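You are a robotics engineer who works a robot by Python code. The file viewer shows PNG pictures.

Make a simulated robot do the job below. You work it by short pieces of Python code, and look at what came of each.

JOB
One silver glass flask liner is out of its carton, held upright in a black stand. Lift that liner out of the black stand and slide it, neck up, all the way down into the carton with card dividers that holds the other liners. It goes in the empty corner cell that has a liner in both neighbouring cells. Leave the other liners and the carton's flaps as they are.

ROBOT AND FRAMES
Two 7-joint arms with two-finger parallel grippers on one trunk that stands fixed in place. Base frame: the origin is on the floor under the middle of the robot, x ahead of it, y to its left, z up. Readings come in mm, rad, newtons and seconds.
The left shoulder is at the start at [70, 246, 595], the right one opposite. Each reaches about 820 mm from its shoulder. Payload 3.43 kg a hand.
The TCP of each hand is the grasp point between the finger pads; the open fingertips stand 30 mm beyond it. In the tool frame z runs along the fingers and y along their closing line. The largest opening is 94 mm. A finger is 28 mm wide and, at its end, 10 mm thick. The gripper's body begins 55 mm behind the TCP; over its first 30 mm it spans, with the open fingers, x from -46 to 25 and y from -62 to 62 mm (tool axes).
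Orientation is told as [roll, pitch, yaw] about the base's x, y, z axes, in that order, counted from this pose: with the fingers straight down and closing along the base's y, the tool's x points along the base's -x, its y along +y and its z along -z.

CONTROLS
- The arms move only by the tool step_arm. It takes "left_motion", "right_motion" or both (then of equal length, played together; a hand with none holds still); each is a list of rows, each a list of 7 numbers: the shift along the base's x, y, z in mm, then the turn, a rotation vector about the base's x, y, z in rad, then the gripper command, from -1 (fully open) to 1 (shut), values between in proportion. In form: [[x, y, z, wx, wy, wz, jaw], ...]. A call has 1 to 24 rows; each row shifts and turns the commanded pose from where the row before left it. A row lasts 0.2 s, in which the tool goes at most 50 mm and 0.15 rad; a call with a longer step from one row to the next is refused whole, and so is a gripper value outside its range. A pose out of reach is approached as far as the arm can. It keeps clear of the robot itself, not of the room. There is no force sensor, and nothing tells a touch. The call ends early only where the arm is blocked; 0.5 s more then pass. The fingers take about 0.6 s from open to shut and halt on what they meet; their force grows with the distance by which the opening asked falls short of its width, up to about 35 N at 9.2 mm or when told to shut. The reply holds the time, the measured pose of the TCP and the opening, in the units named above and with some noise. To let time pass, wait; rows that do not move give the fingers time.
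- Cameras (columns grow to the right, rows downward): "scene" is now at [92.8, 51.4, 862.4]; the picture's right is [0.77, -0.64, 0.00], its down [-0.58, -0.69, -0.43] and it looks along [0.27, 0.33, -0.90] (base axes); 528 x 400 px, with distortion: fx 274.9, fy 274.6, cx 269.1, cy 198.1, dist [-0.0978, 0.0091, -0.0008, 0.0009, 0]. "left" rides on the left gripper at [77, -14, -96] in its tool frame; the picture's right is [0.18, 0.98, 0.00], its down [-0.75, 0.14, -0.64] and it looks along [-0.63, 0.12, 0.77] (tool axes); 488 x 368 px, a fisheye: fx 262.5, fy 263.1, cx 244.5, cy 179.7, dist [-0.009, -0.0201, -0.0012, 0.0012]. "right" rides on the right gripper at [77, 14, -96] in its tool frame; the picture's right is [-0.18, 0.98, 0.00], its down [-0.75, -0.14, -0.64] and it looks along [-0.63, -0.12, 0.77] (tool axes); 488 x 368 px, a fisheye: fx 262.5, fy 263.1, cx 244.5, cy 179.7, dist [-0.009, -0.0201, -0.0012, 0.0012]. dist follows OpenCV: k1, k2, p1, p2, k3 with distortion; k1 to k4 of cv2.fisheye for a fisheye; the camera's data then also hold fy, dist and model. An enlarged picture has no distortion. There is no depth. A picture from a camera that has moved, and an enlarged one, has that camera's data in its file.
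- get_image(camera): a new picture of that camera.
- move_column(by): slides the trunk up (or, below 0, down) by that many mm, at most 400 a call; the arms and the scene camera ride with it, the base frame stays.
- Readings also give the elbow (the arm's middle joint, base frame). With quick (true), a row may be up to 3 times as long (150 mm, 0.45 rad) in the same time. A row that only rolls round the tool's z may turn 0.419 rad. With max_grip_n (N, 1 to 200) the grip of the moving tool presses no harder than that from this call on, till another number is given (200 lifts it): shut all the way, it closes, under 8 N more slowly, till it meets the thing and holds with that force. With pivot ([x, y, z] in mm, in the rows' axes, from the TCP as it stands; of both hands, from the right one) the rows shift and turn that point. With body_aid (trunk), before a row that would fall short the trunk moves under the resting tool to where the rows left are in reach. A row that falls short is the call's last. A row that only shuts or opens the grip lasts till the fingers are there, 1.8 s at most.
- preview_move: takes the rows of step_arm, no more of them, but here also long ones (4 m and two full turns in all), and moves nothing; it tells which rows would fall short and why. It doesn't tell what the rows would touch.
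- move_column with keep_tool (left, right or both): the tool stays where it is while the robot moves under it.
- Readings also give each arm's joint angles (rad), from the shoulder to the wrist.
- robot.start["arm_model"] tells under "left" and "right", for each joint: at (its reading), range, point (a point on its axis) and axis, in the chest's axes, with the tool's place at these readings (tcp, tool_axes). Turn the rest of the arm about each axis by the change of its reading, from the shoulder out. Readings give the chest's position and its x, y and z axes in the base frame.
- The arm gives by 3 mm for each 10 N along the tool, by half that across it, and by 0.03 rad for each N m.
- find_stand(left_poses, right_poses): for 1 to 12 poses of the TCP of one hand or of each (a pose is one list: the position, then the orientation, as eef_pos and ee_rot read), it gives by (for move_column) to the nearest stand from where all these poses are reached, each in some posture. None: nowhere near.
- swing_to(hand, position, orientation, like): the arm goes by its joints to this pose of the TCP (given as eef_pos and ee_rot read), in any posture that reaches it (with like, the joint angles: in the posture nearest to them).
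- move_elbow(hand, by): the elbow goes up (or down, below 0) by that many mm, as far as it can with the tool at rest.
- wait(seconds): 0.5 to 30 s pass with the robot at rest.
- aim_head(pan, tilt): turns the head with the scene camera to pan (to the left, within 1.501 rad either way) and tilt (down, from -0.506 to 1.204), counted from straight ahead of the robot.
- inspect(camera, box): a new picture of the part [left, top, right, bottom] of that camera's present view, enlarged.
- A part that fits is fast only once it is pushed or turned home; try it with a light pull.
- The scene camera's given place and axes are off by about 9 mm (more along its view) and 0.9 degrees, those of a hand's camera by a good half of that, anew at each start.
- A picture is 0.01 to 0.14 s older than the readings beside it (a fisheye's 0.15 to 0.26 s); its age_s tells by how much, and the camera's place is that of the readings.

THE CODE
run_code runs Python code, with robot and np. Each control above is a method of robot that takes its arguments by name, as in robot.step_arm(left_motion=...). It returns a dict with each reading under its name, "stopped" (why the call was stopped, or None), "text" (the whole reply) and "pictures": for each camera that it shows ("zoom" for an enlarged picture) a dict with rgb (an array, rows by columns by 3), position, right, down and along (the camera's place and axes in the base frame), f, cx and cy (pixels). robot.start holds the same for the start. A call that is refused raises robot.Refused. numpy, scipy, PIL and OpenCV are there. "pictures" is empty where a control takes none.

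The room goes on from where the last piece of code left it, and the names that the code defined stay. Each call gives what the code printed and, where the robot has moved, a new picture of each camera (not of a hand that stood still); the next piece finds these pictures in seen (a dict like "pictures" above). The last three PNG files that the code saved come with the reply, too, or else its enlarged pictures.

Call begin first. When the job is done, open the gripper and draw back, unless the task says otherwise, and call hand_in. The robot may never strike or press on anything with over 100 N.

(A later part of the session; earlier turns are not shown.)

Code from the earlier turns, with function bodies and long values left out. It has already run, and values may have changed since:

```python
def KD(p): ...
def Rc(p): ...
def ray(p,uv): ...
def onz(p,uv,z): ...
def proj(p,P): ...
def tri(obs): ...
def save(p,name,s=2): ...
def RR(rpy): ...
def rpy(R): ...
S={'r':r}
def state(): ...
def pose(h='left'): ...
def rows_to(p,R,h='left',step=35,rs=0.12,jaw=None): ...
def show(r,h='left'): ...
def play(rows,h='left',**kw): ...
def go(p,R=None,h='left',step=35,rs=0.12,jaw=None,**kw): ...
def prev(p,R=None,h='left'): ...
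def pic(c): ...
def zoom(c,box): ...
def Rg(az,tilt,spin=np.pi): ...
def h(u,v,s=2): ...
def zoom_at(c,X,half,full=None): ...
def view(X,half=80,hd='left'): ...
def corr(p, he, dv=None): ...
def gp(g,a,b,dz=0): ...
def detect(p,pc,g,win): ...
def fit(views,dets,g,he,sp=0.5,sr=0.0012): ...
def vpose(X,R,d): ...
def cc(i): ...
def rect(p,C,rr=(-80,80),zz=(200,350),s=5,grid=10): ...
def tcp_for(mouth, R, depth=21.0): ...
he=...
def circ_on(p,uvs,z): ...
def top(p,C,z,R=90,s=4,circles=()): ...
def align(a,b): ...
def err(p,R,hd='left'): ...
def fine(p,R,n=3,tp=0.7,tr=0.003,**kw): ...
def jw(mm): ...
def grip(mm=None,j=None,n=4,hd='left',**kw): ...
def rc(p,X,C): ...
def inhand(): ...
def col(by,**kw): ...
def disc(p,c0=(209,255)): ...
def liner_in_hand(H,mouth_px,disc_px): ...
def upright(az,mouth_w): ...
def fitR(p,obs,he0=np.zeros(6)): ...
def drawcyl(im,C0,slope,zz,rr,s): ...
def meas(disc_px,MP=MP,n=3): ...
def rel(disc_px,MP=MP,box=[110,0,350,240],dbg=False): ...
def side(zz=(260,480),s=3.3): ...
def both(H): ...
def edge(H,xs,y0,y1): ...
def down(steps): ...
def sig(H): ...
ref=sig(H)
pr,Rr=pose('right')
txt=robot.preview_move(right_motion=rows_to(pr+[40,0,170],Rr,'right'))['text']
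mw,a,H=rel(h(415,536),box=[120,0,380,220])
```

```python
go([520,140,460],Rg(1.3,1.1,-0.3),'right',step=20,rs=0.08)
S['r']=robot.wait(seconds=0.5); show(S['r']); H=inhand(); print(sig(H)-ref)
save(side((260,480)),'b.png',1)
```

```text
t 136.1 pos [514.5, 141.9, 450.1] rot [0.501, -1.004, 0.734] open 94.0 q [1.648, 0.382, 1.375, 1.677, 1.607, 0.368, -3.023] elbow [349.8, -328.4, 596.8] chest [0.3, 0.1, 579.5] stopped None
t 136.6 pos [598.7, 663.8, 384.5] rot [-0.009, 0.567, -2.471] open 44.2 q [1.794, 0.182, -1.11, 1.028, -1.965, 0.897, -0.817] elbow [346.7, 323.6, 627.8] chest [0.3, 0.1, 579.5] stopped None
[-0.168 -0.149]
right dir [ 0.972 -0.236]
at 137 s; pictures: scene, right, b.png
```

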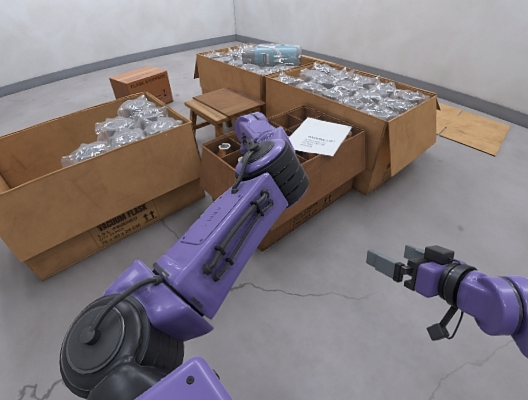

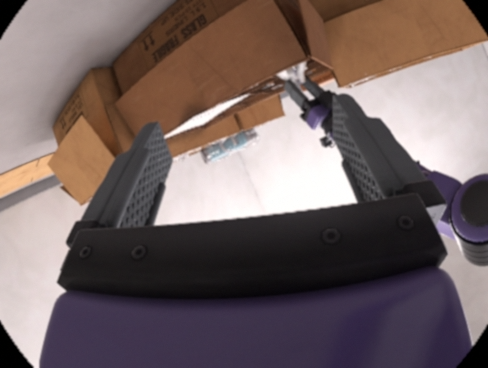

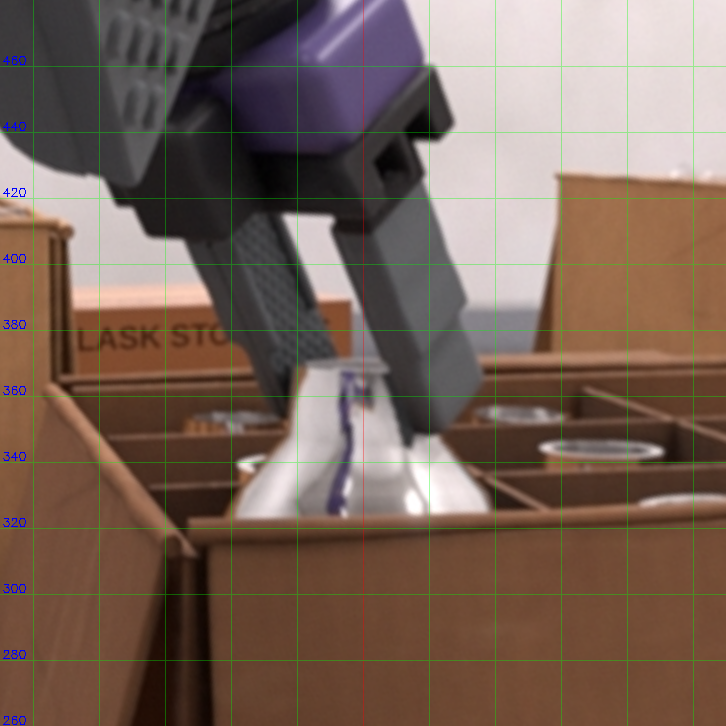

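```python
H=down([22,20])
mw,a,H=rel(h(415,536),box=[90,0,410,240]); save(H,'a.png',2); save(side((260,480)),'b.png',1)
```

```text
22 [599.1, 664.4, 361.9] [-0.009, 0.567, -2.471] 44.2 [-0.19 -0.17] None
20 [599.9, 665.3, 341.5] [-0.009, 0.567, -2.471] 44.2 [-0.22 -0.19] None
n 20 res 0.05 dv [ 0.731 -0.206 -0.197  0.03   0.495 -0.176]
mouth-cell [3.296 3.783] z 329.2 slope [0.02  0.017] low-cell [-2.143 -0.951] high-cell [1.615 2.32 ]
right dir [ 0.972 -0.235]
at 140 s; pictures: scene, right, left, a.png, b.png
```

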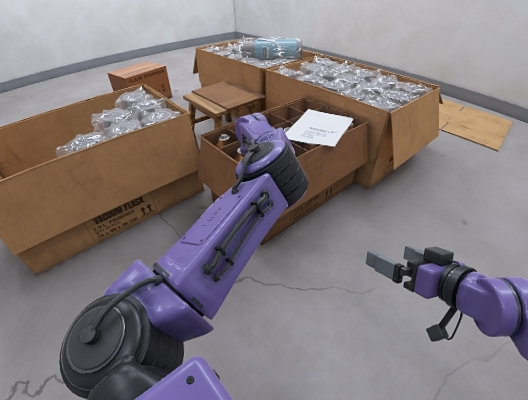

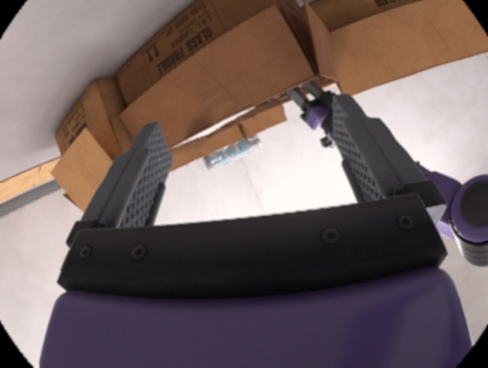

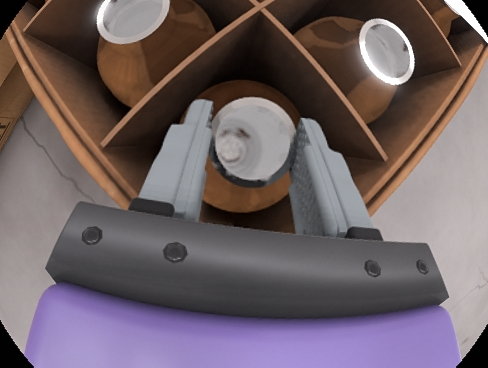

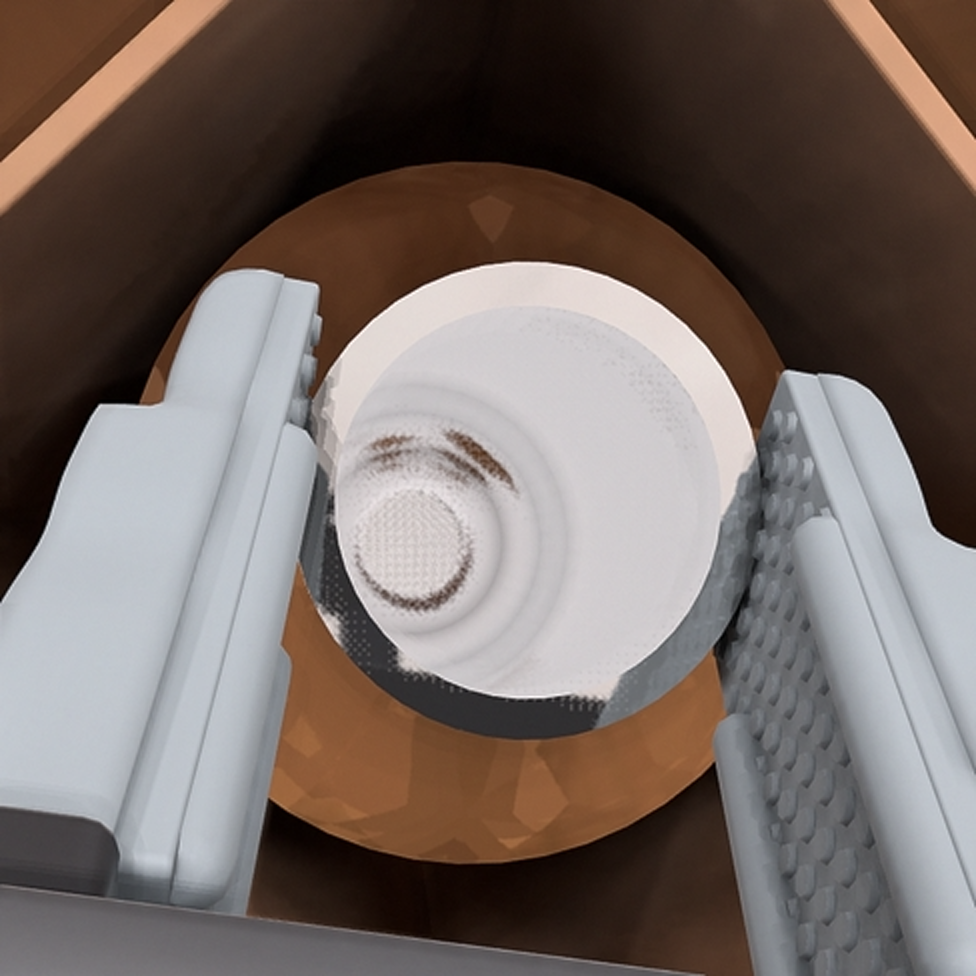

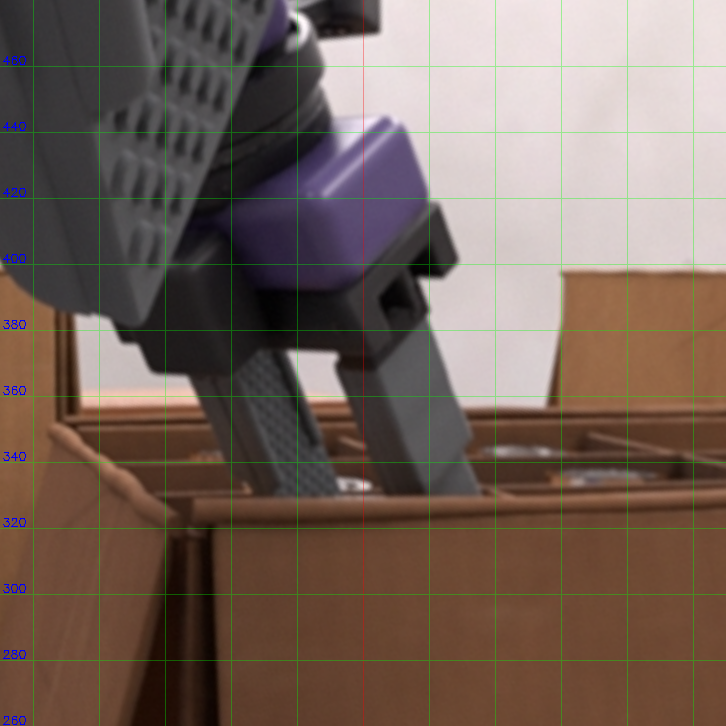

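```python
def sig3(H): return np.array([edge(H,slice(232,242),72,90),edge(H,slice(260,270),122,140),edge(H,slice(260,270),338,360),edge(H,slice(260,270),360,382),edge(H,slice(232,242),422,440)])
ref3=sig3(H);print(ref3)
for i in range(6):
    r=robot.move_column(by=-2.0); S['r']=r=robot.wait(seconds=0.5); H=inhand(); d=sig3(H)-ref3
    print(r['left_eef_pos'],r['left_ee_rot'],r['chest position'][2],r['left_joint angles'],d.round(2))
    if np.abs(d).max()>0.8: break
save(H,'a.png',2)
```

```text
[ 80.462 130.426 348.947 369.247 431.336]
[599.4, 664.2, 339.1] [-0.009, 0.567, -2.471] 535.0 [1.799, 0.185, -1.107, 1.026, -1.972, 0.895, -0.815] [ 0.02 -0.01 -0.   -0.05 -0.01]
[598.6, 665.3, 337.3] [-0.009, 0.567, -2.471] 535.0 [1.794, 0.187, -1.105, 1.023, -1.97, 0.892, -0.815] [ 0.06 -0.02 -0.   -0.03  0.01]
[597.6, 664.6, 336.5] [-0.012, 0.569, -2.472] 535.1 [1.794, 0.185, -1.101, 1.028, -1.963, 0.885, -0.819] [ 0.15 -0.06 -0.05 -0.07  0.19]
[597.6, 664.5, 336.5] [-0.012, 0.569, -2.472] 533.2 [1.785, 0.18, -1.119, 1.028, -1.951, 0.901, -0.822] [ 0.01  0.04  0.02 -0.02 -0.02]
[597.7, 664.2, 336.5] [-0.011, 0.571, -2.473] 527.8 [1.801, 0.18, -1.112, 1.031, -1.97, 0.897, -0.819] [ 0.47 -0.15 -0.09 -0.2   0.42]
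[599.1, 662.9, 336.5] [-0.013, 0.574, -2.475] 527.8 [1.801, 0.18, -1.11, 1.031, -1.969, 0.894, -0.819] [ 0.78 -0.28 -0.21 -0.29  0.69]
at 147 s; pictures: scene, right, left, a.png
```

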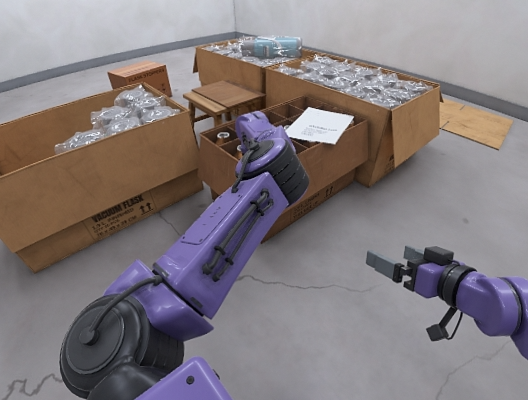

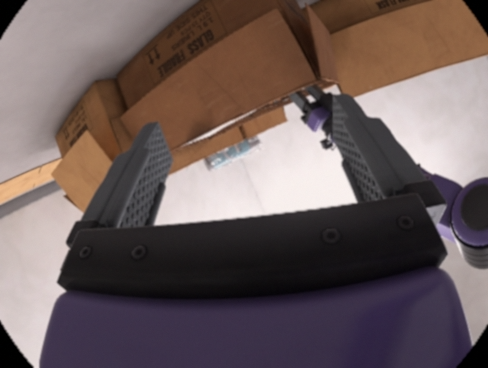

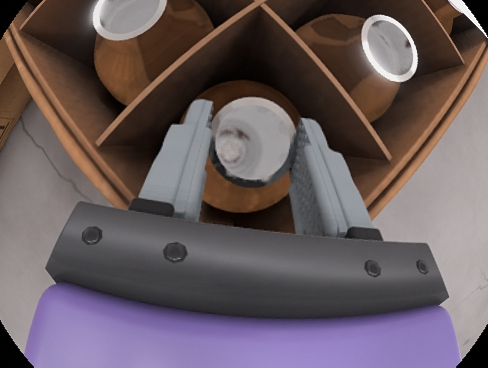

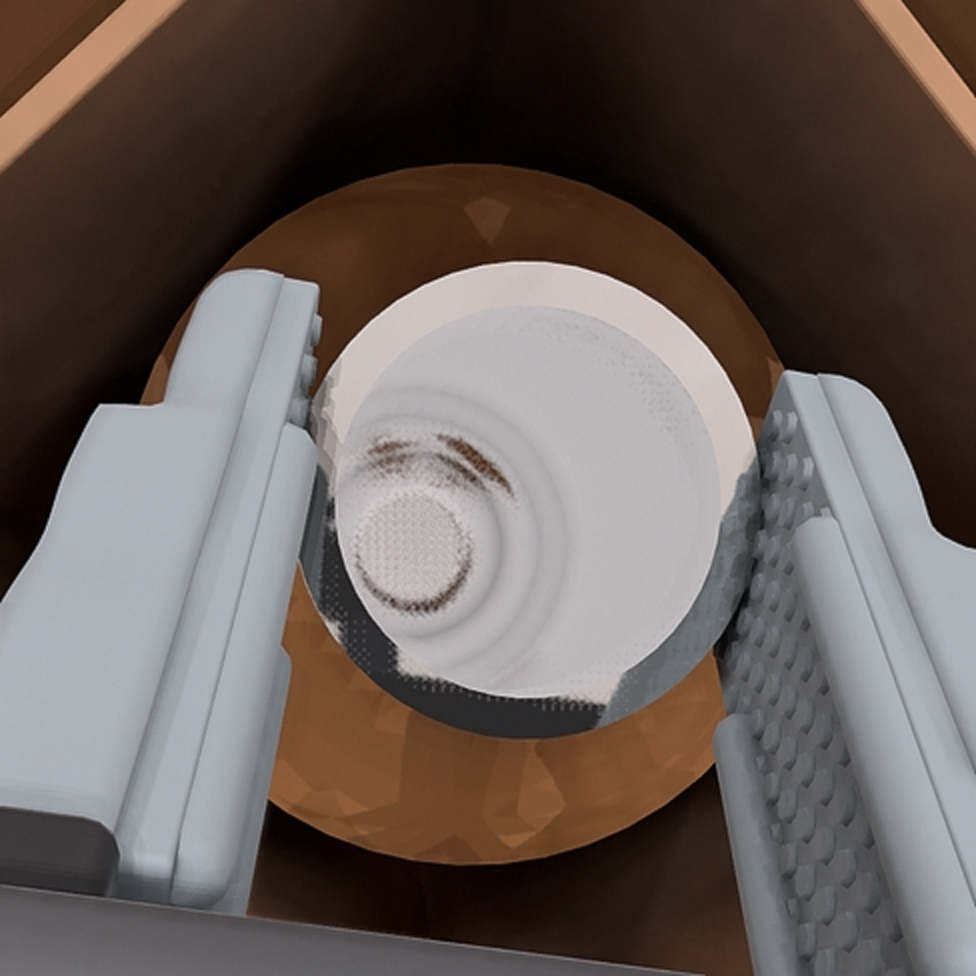

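```python
col(5)
S['r']=robot.wait(seconds=0.5); show(S['r']); print((sig3(inhand())-ref3).round(2))
grip(46,n=3); grip(56,n=4)
S['r']=robot.wait(seconds=1); show(S['r'])
H=zoom('left',[90,0,410,240]); save(H,'a.png',2)
```

```text
t 147.8 pos [598.8, 663.4, 336.5] rot [-0.011, 0.569, -2.474] open 44.2 q [1.792, 0.18, -1.115, 1.03, -1.958, 0.899, -0.82] elbow [345.3, 325.8, 580.4] chest [0.9, 0.3, 530.3] stopped None
t 148.3 pos [598.8, 663.4, 336.5] rot [-0.011, 0.569, -2.474] open 44.2 q [1.792, 0.18, -1.115, 1.03, -1.958, 0.899, -0.82] elbow [345.3, 325.8, 580.4] chest [0.9, 0.4, 530.3] stopped None
[-0.06  0.04  0.03 -0.01 -0.06]
t 149.7 pos [599.2, 664.1, 334.9] rot [-0.011, 0.569, -2.474] open 46.2 q [1.785, 0.185, -1.115, 1.019, -1.96, 0.901, -0.815] elbow [348.5, 325.8, 576.1] chest [0.9, 0.4, 530.3] stopped None
t 151.1 pos [599.3, 664.1, 334.4] rot [-0.014, 0.566, -2.476] open 56.2 q [1.785, 0.187, -1.115, 1.018, -1.96, 0.901, -0.82] elbow [348.5, 325.8, 576.1] chest [0.9, 0.4, 530.3] stopped None
t 152.1 pos [599.2, 664.2, 334.4] rot [-0.014, 0.566, -2.476] open 56.2 q [1.785, 0.187, -1.115, 1.018, -1.96, 0.901, -0.82] elbow [348.5, 325.8, 576.1] chest [0.9, 0.4, 530.3] stopped None
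at 152 s; pictures: scene, right, left, a.png
```

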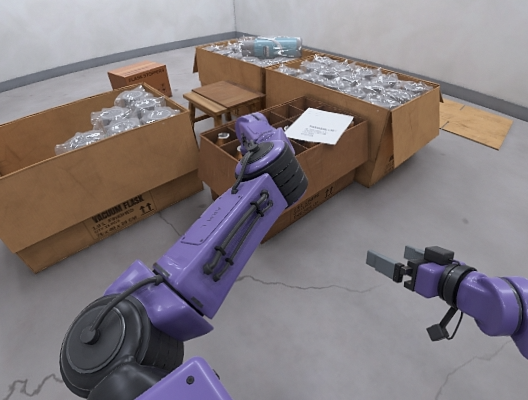

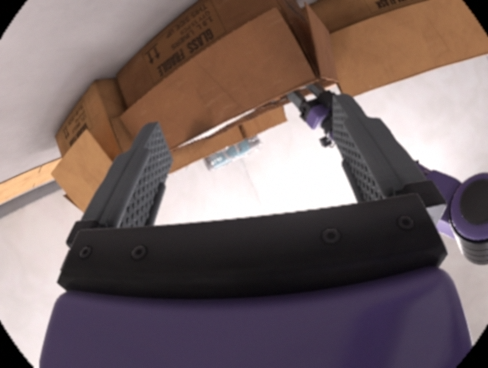

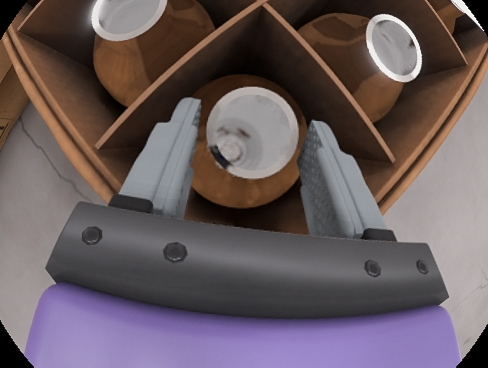

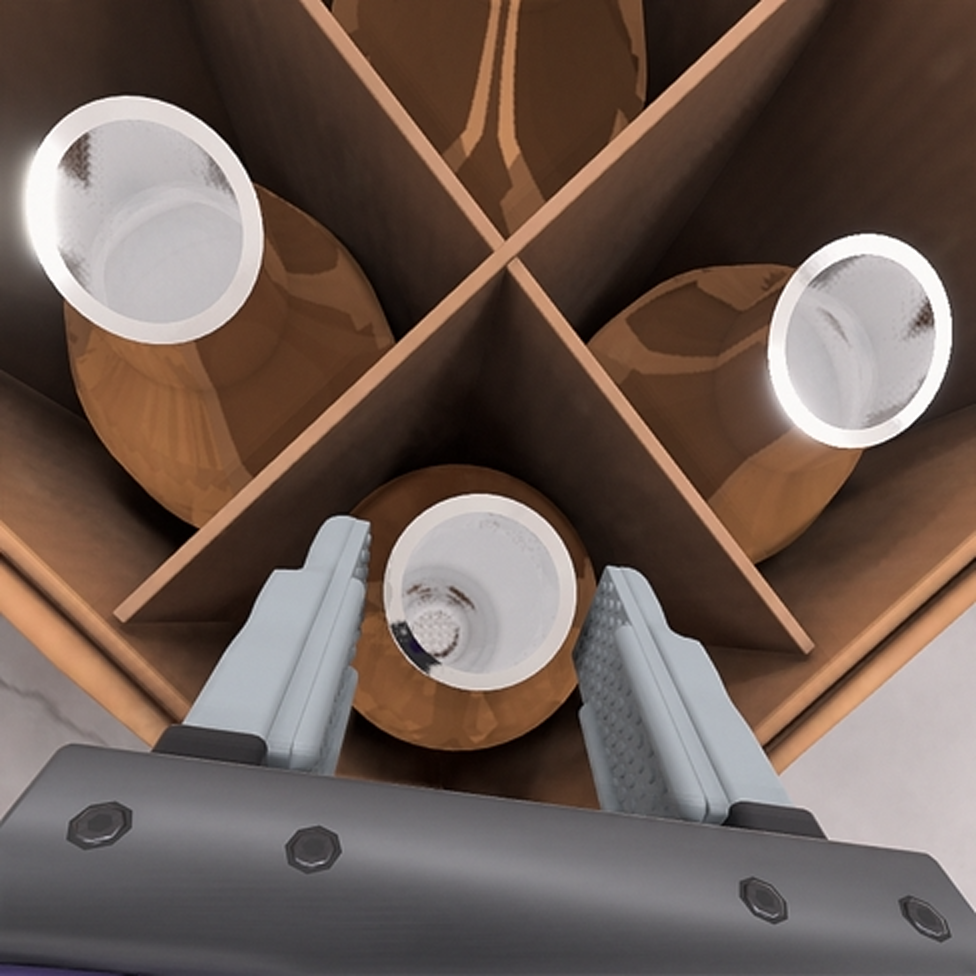

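```python
col(60)
col(140)
grip(j=-1,n=4,max_grip_n=200)
F1=view([640,700,325],95)
go([520,600,560],Rg(0.67,0.9))
F2=view([640,700,325],95)
save(np.hstack([F1['z']['rgb'],F2['z']['rgb']]),'a.png',1.5)
```

```text
t 153.5 pos [599.0, 666.6, 393.6] rot [-0.012, 0.566, -2.476] open 56.2 q [1.785, 0.187, -1.115, 1.019, -1.957, 0.901, -0.822] elbow [346.7, 326.3, 637.0] chest [-0.1, 0.1, 591.5] stopped None
t 155.8 pos [600.6, 665.3, 534.8] rot [-0.014, 0.566, -2.476] open 56.2 q [1.782, 0.185, -1.119, 1.016, -1.957, 0.904, -0.819] elbow [347.1, 325.7, 775.1] chest [0.0, 0.3, 730.8] stopped None
t 157.0 pos [600.5, 665.5, 534.2] rot [-0.014, 0.566, -2.476] open 93.9 q [1.785, 0.182, -1.119, 1.023, -1.957, 0.902, -0.822] elbow [345.6, 323.4, 778.1] chest [0.1, 0.3, 730.9] stopped None
t 158.9 pos [519.2, 598.3, 560.2] rot [-0.004, 0.902, -2.472] open 93.9 q [2.051, -0.157, -0.981, 1.847, -0.949, 0.716, -1.838] elbow [337.5, 224.4, 850.2] chest [0.2, 0.4, 730.9] stopped None
at 159 s; pictures: scene, right, left, a.png
```

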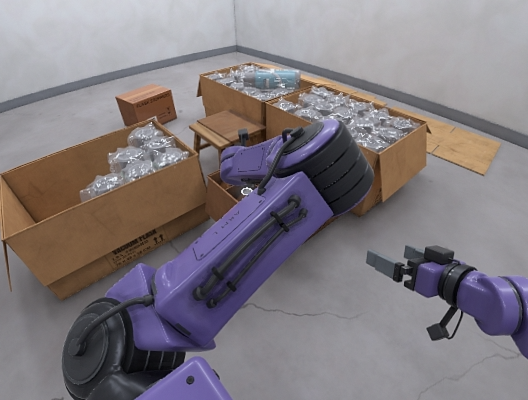

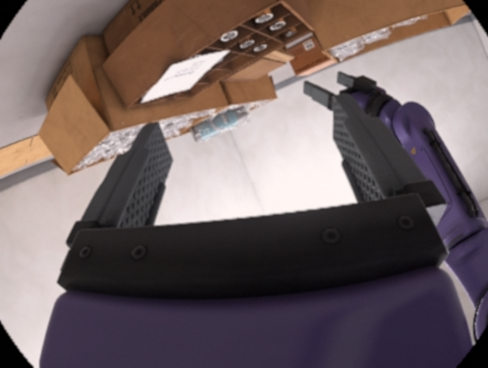

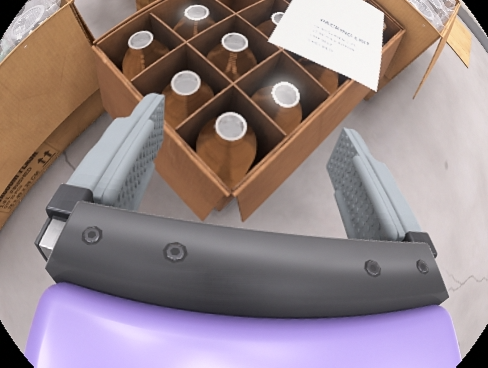

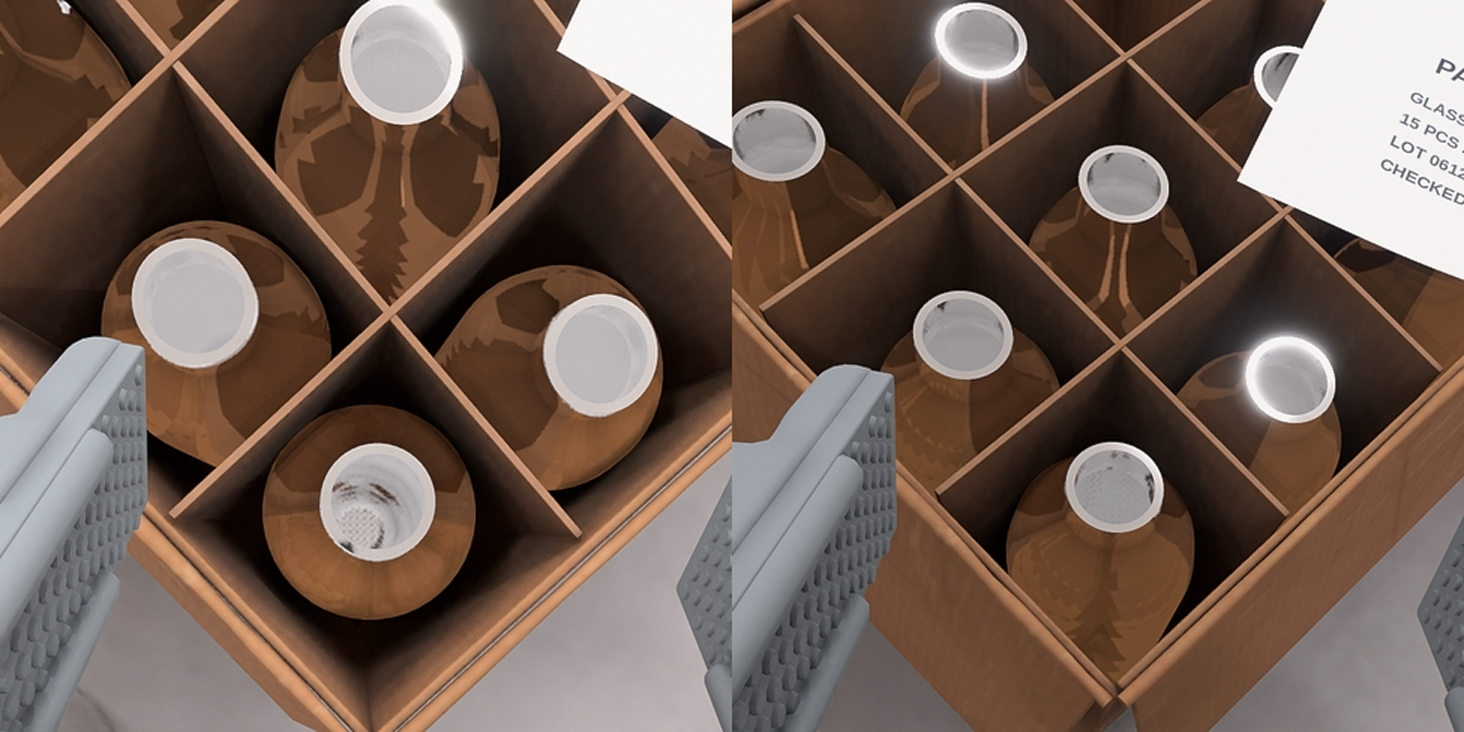

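```python
for k,a,b in[('new',(377,502),(1114,487)),('m01',(195,303),(963,335)),('m10',(600,355),(1290,379)),('m11',(401,59),(1123,184)),('X11',(388,311),(1119,344)),('paper',(557,50),(1237,181))]:
    print(k,*tri([(corr(F1['z'],he),h(*a,1.5)),(corr(F2['z'],he),h(b[0]-732,b[1],1.5))]))
print('paper before',tri([(cc(4),h(518,168,1.5)),(cc(1),(339,193)),(cc(2),(685-488,187))]))
go([400,470,620],Rg(0.67,0.7))
col(215)
Z=zoom('scene',[170,160,390,345]); save(Z,'a.png',2)
print('stand now',onz(corr(pic('left'),he),(0,0),0) is not None)
```

```text
new [610.134 676.509 325.428] [0.3, 0.3]
m01 [609.431 775.533 326.158] [0.7, 0.7]
m10 [712.089 659.656 327.048] [0.1, 0.1]
m11 [724.314 787.658 325.898] [0.5, 0.5]
X11 [661.205 725.932 327.2  ] [0.4, 0.4]
paper [769.15  752.057 328.79 ] [0.2, 0.2]
paper before (array([771.449, 752.011, 324.58 ]), [0.5, 0.4, 0.2])
t 161.1 pos [398.9, 471.4, 619.6] rot [0.003, 0.702, -2.47] open 93.9 q [2.859, -0.257, -0.67, 2.426, -1.321, 0.309, -1.702] elbow [170.3, 190.8, 997.5] chest [0.6, 0.5, 732.1] stopped None
t 164.3 pos [398.5, 471.4, 835.7] rot [0.004, 0.702, -2.468] open 93.9 q [2.857, -0.258, -0.67, 2.426, -1.33, 0.312, -1.691] elbow [174.7, 188.1, 1212.1] chest [0.5, 0.5, 945.9] stopped None
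stand now True
at 164 s; pictures: scene, right, left, a.png
```

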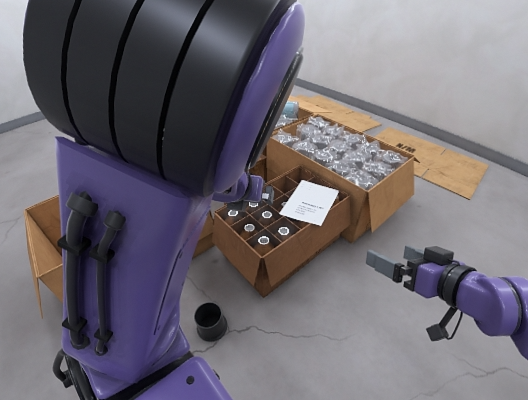

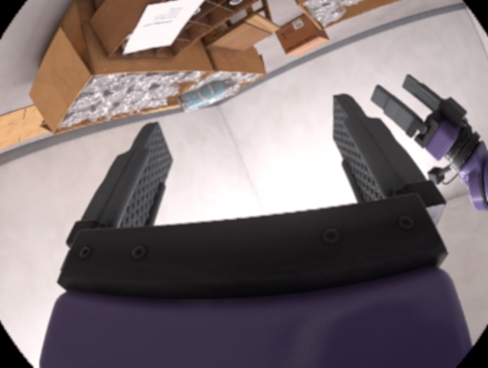

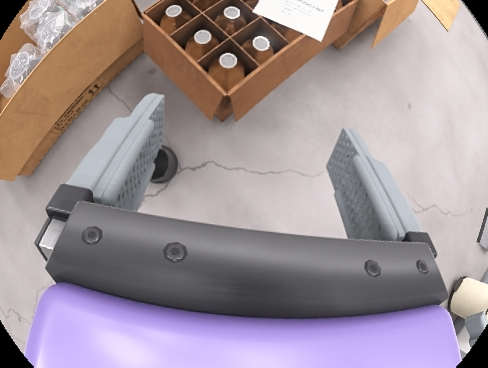

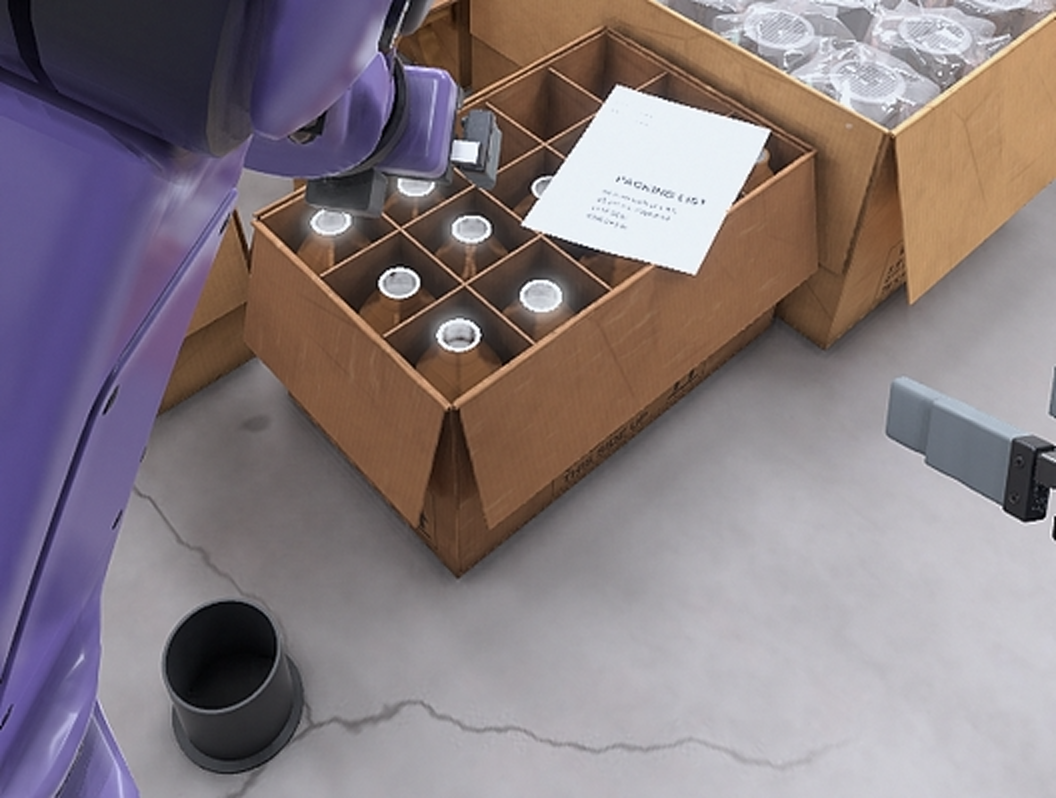

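Request:
hand_in()

```text
Handed in.
```

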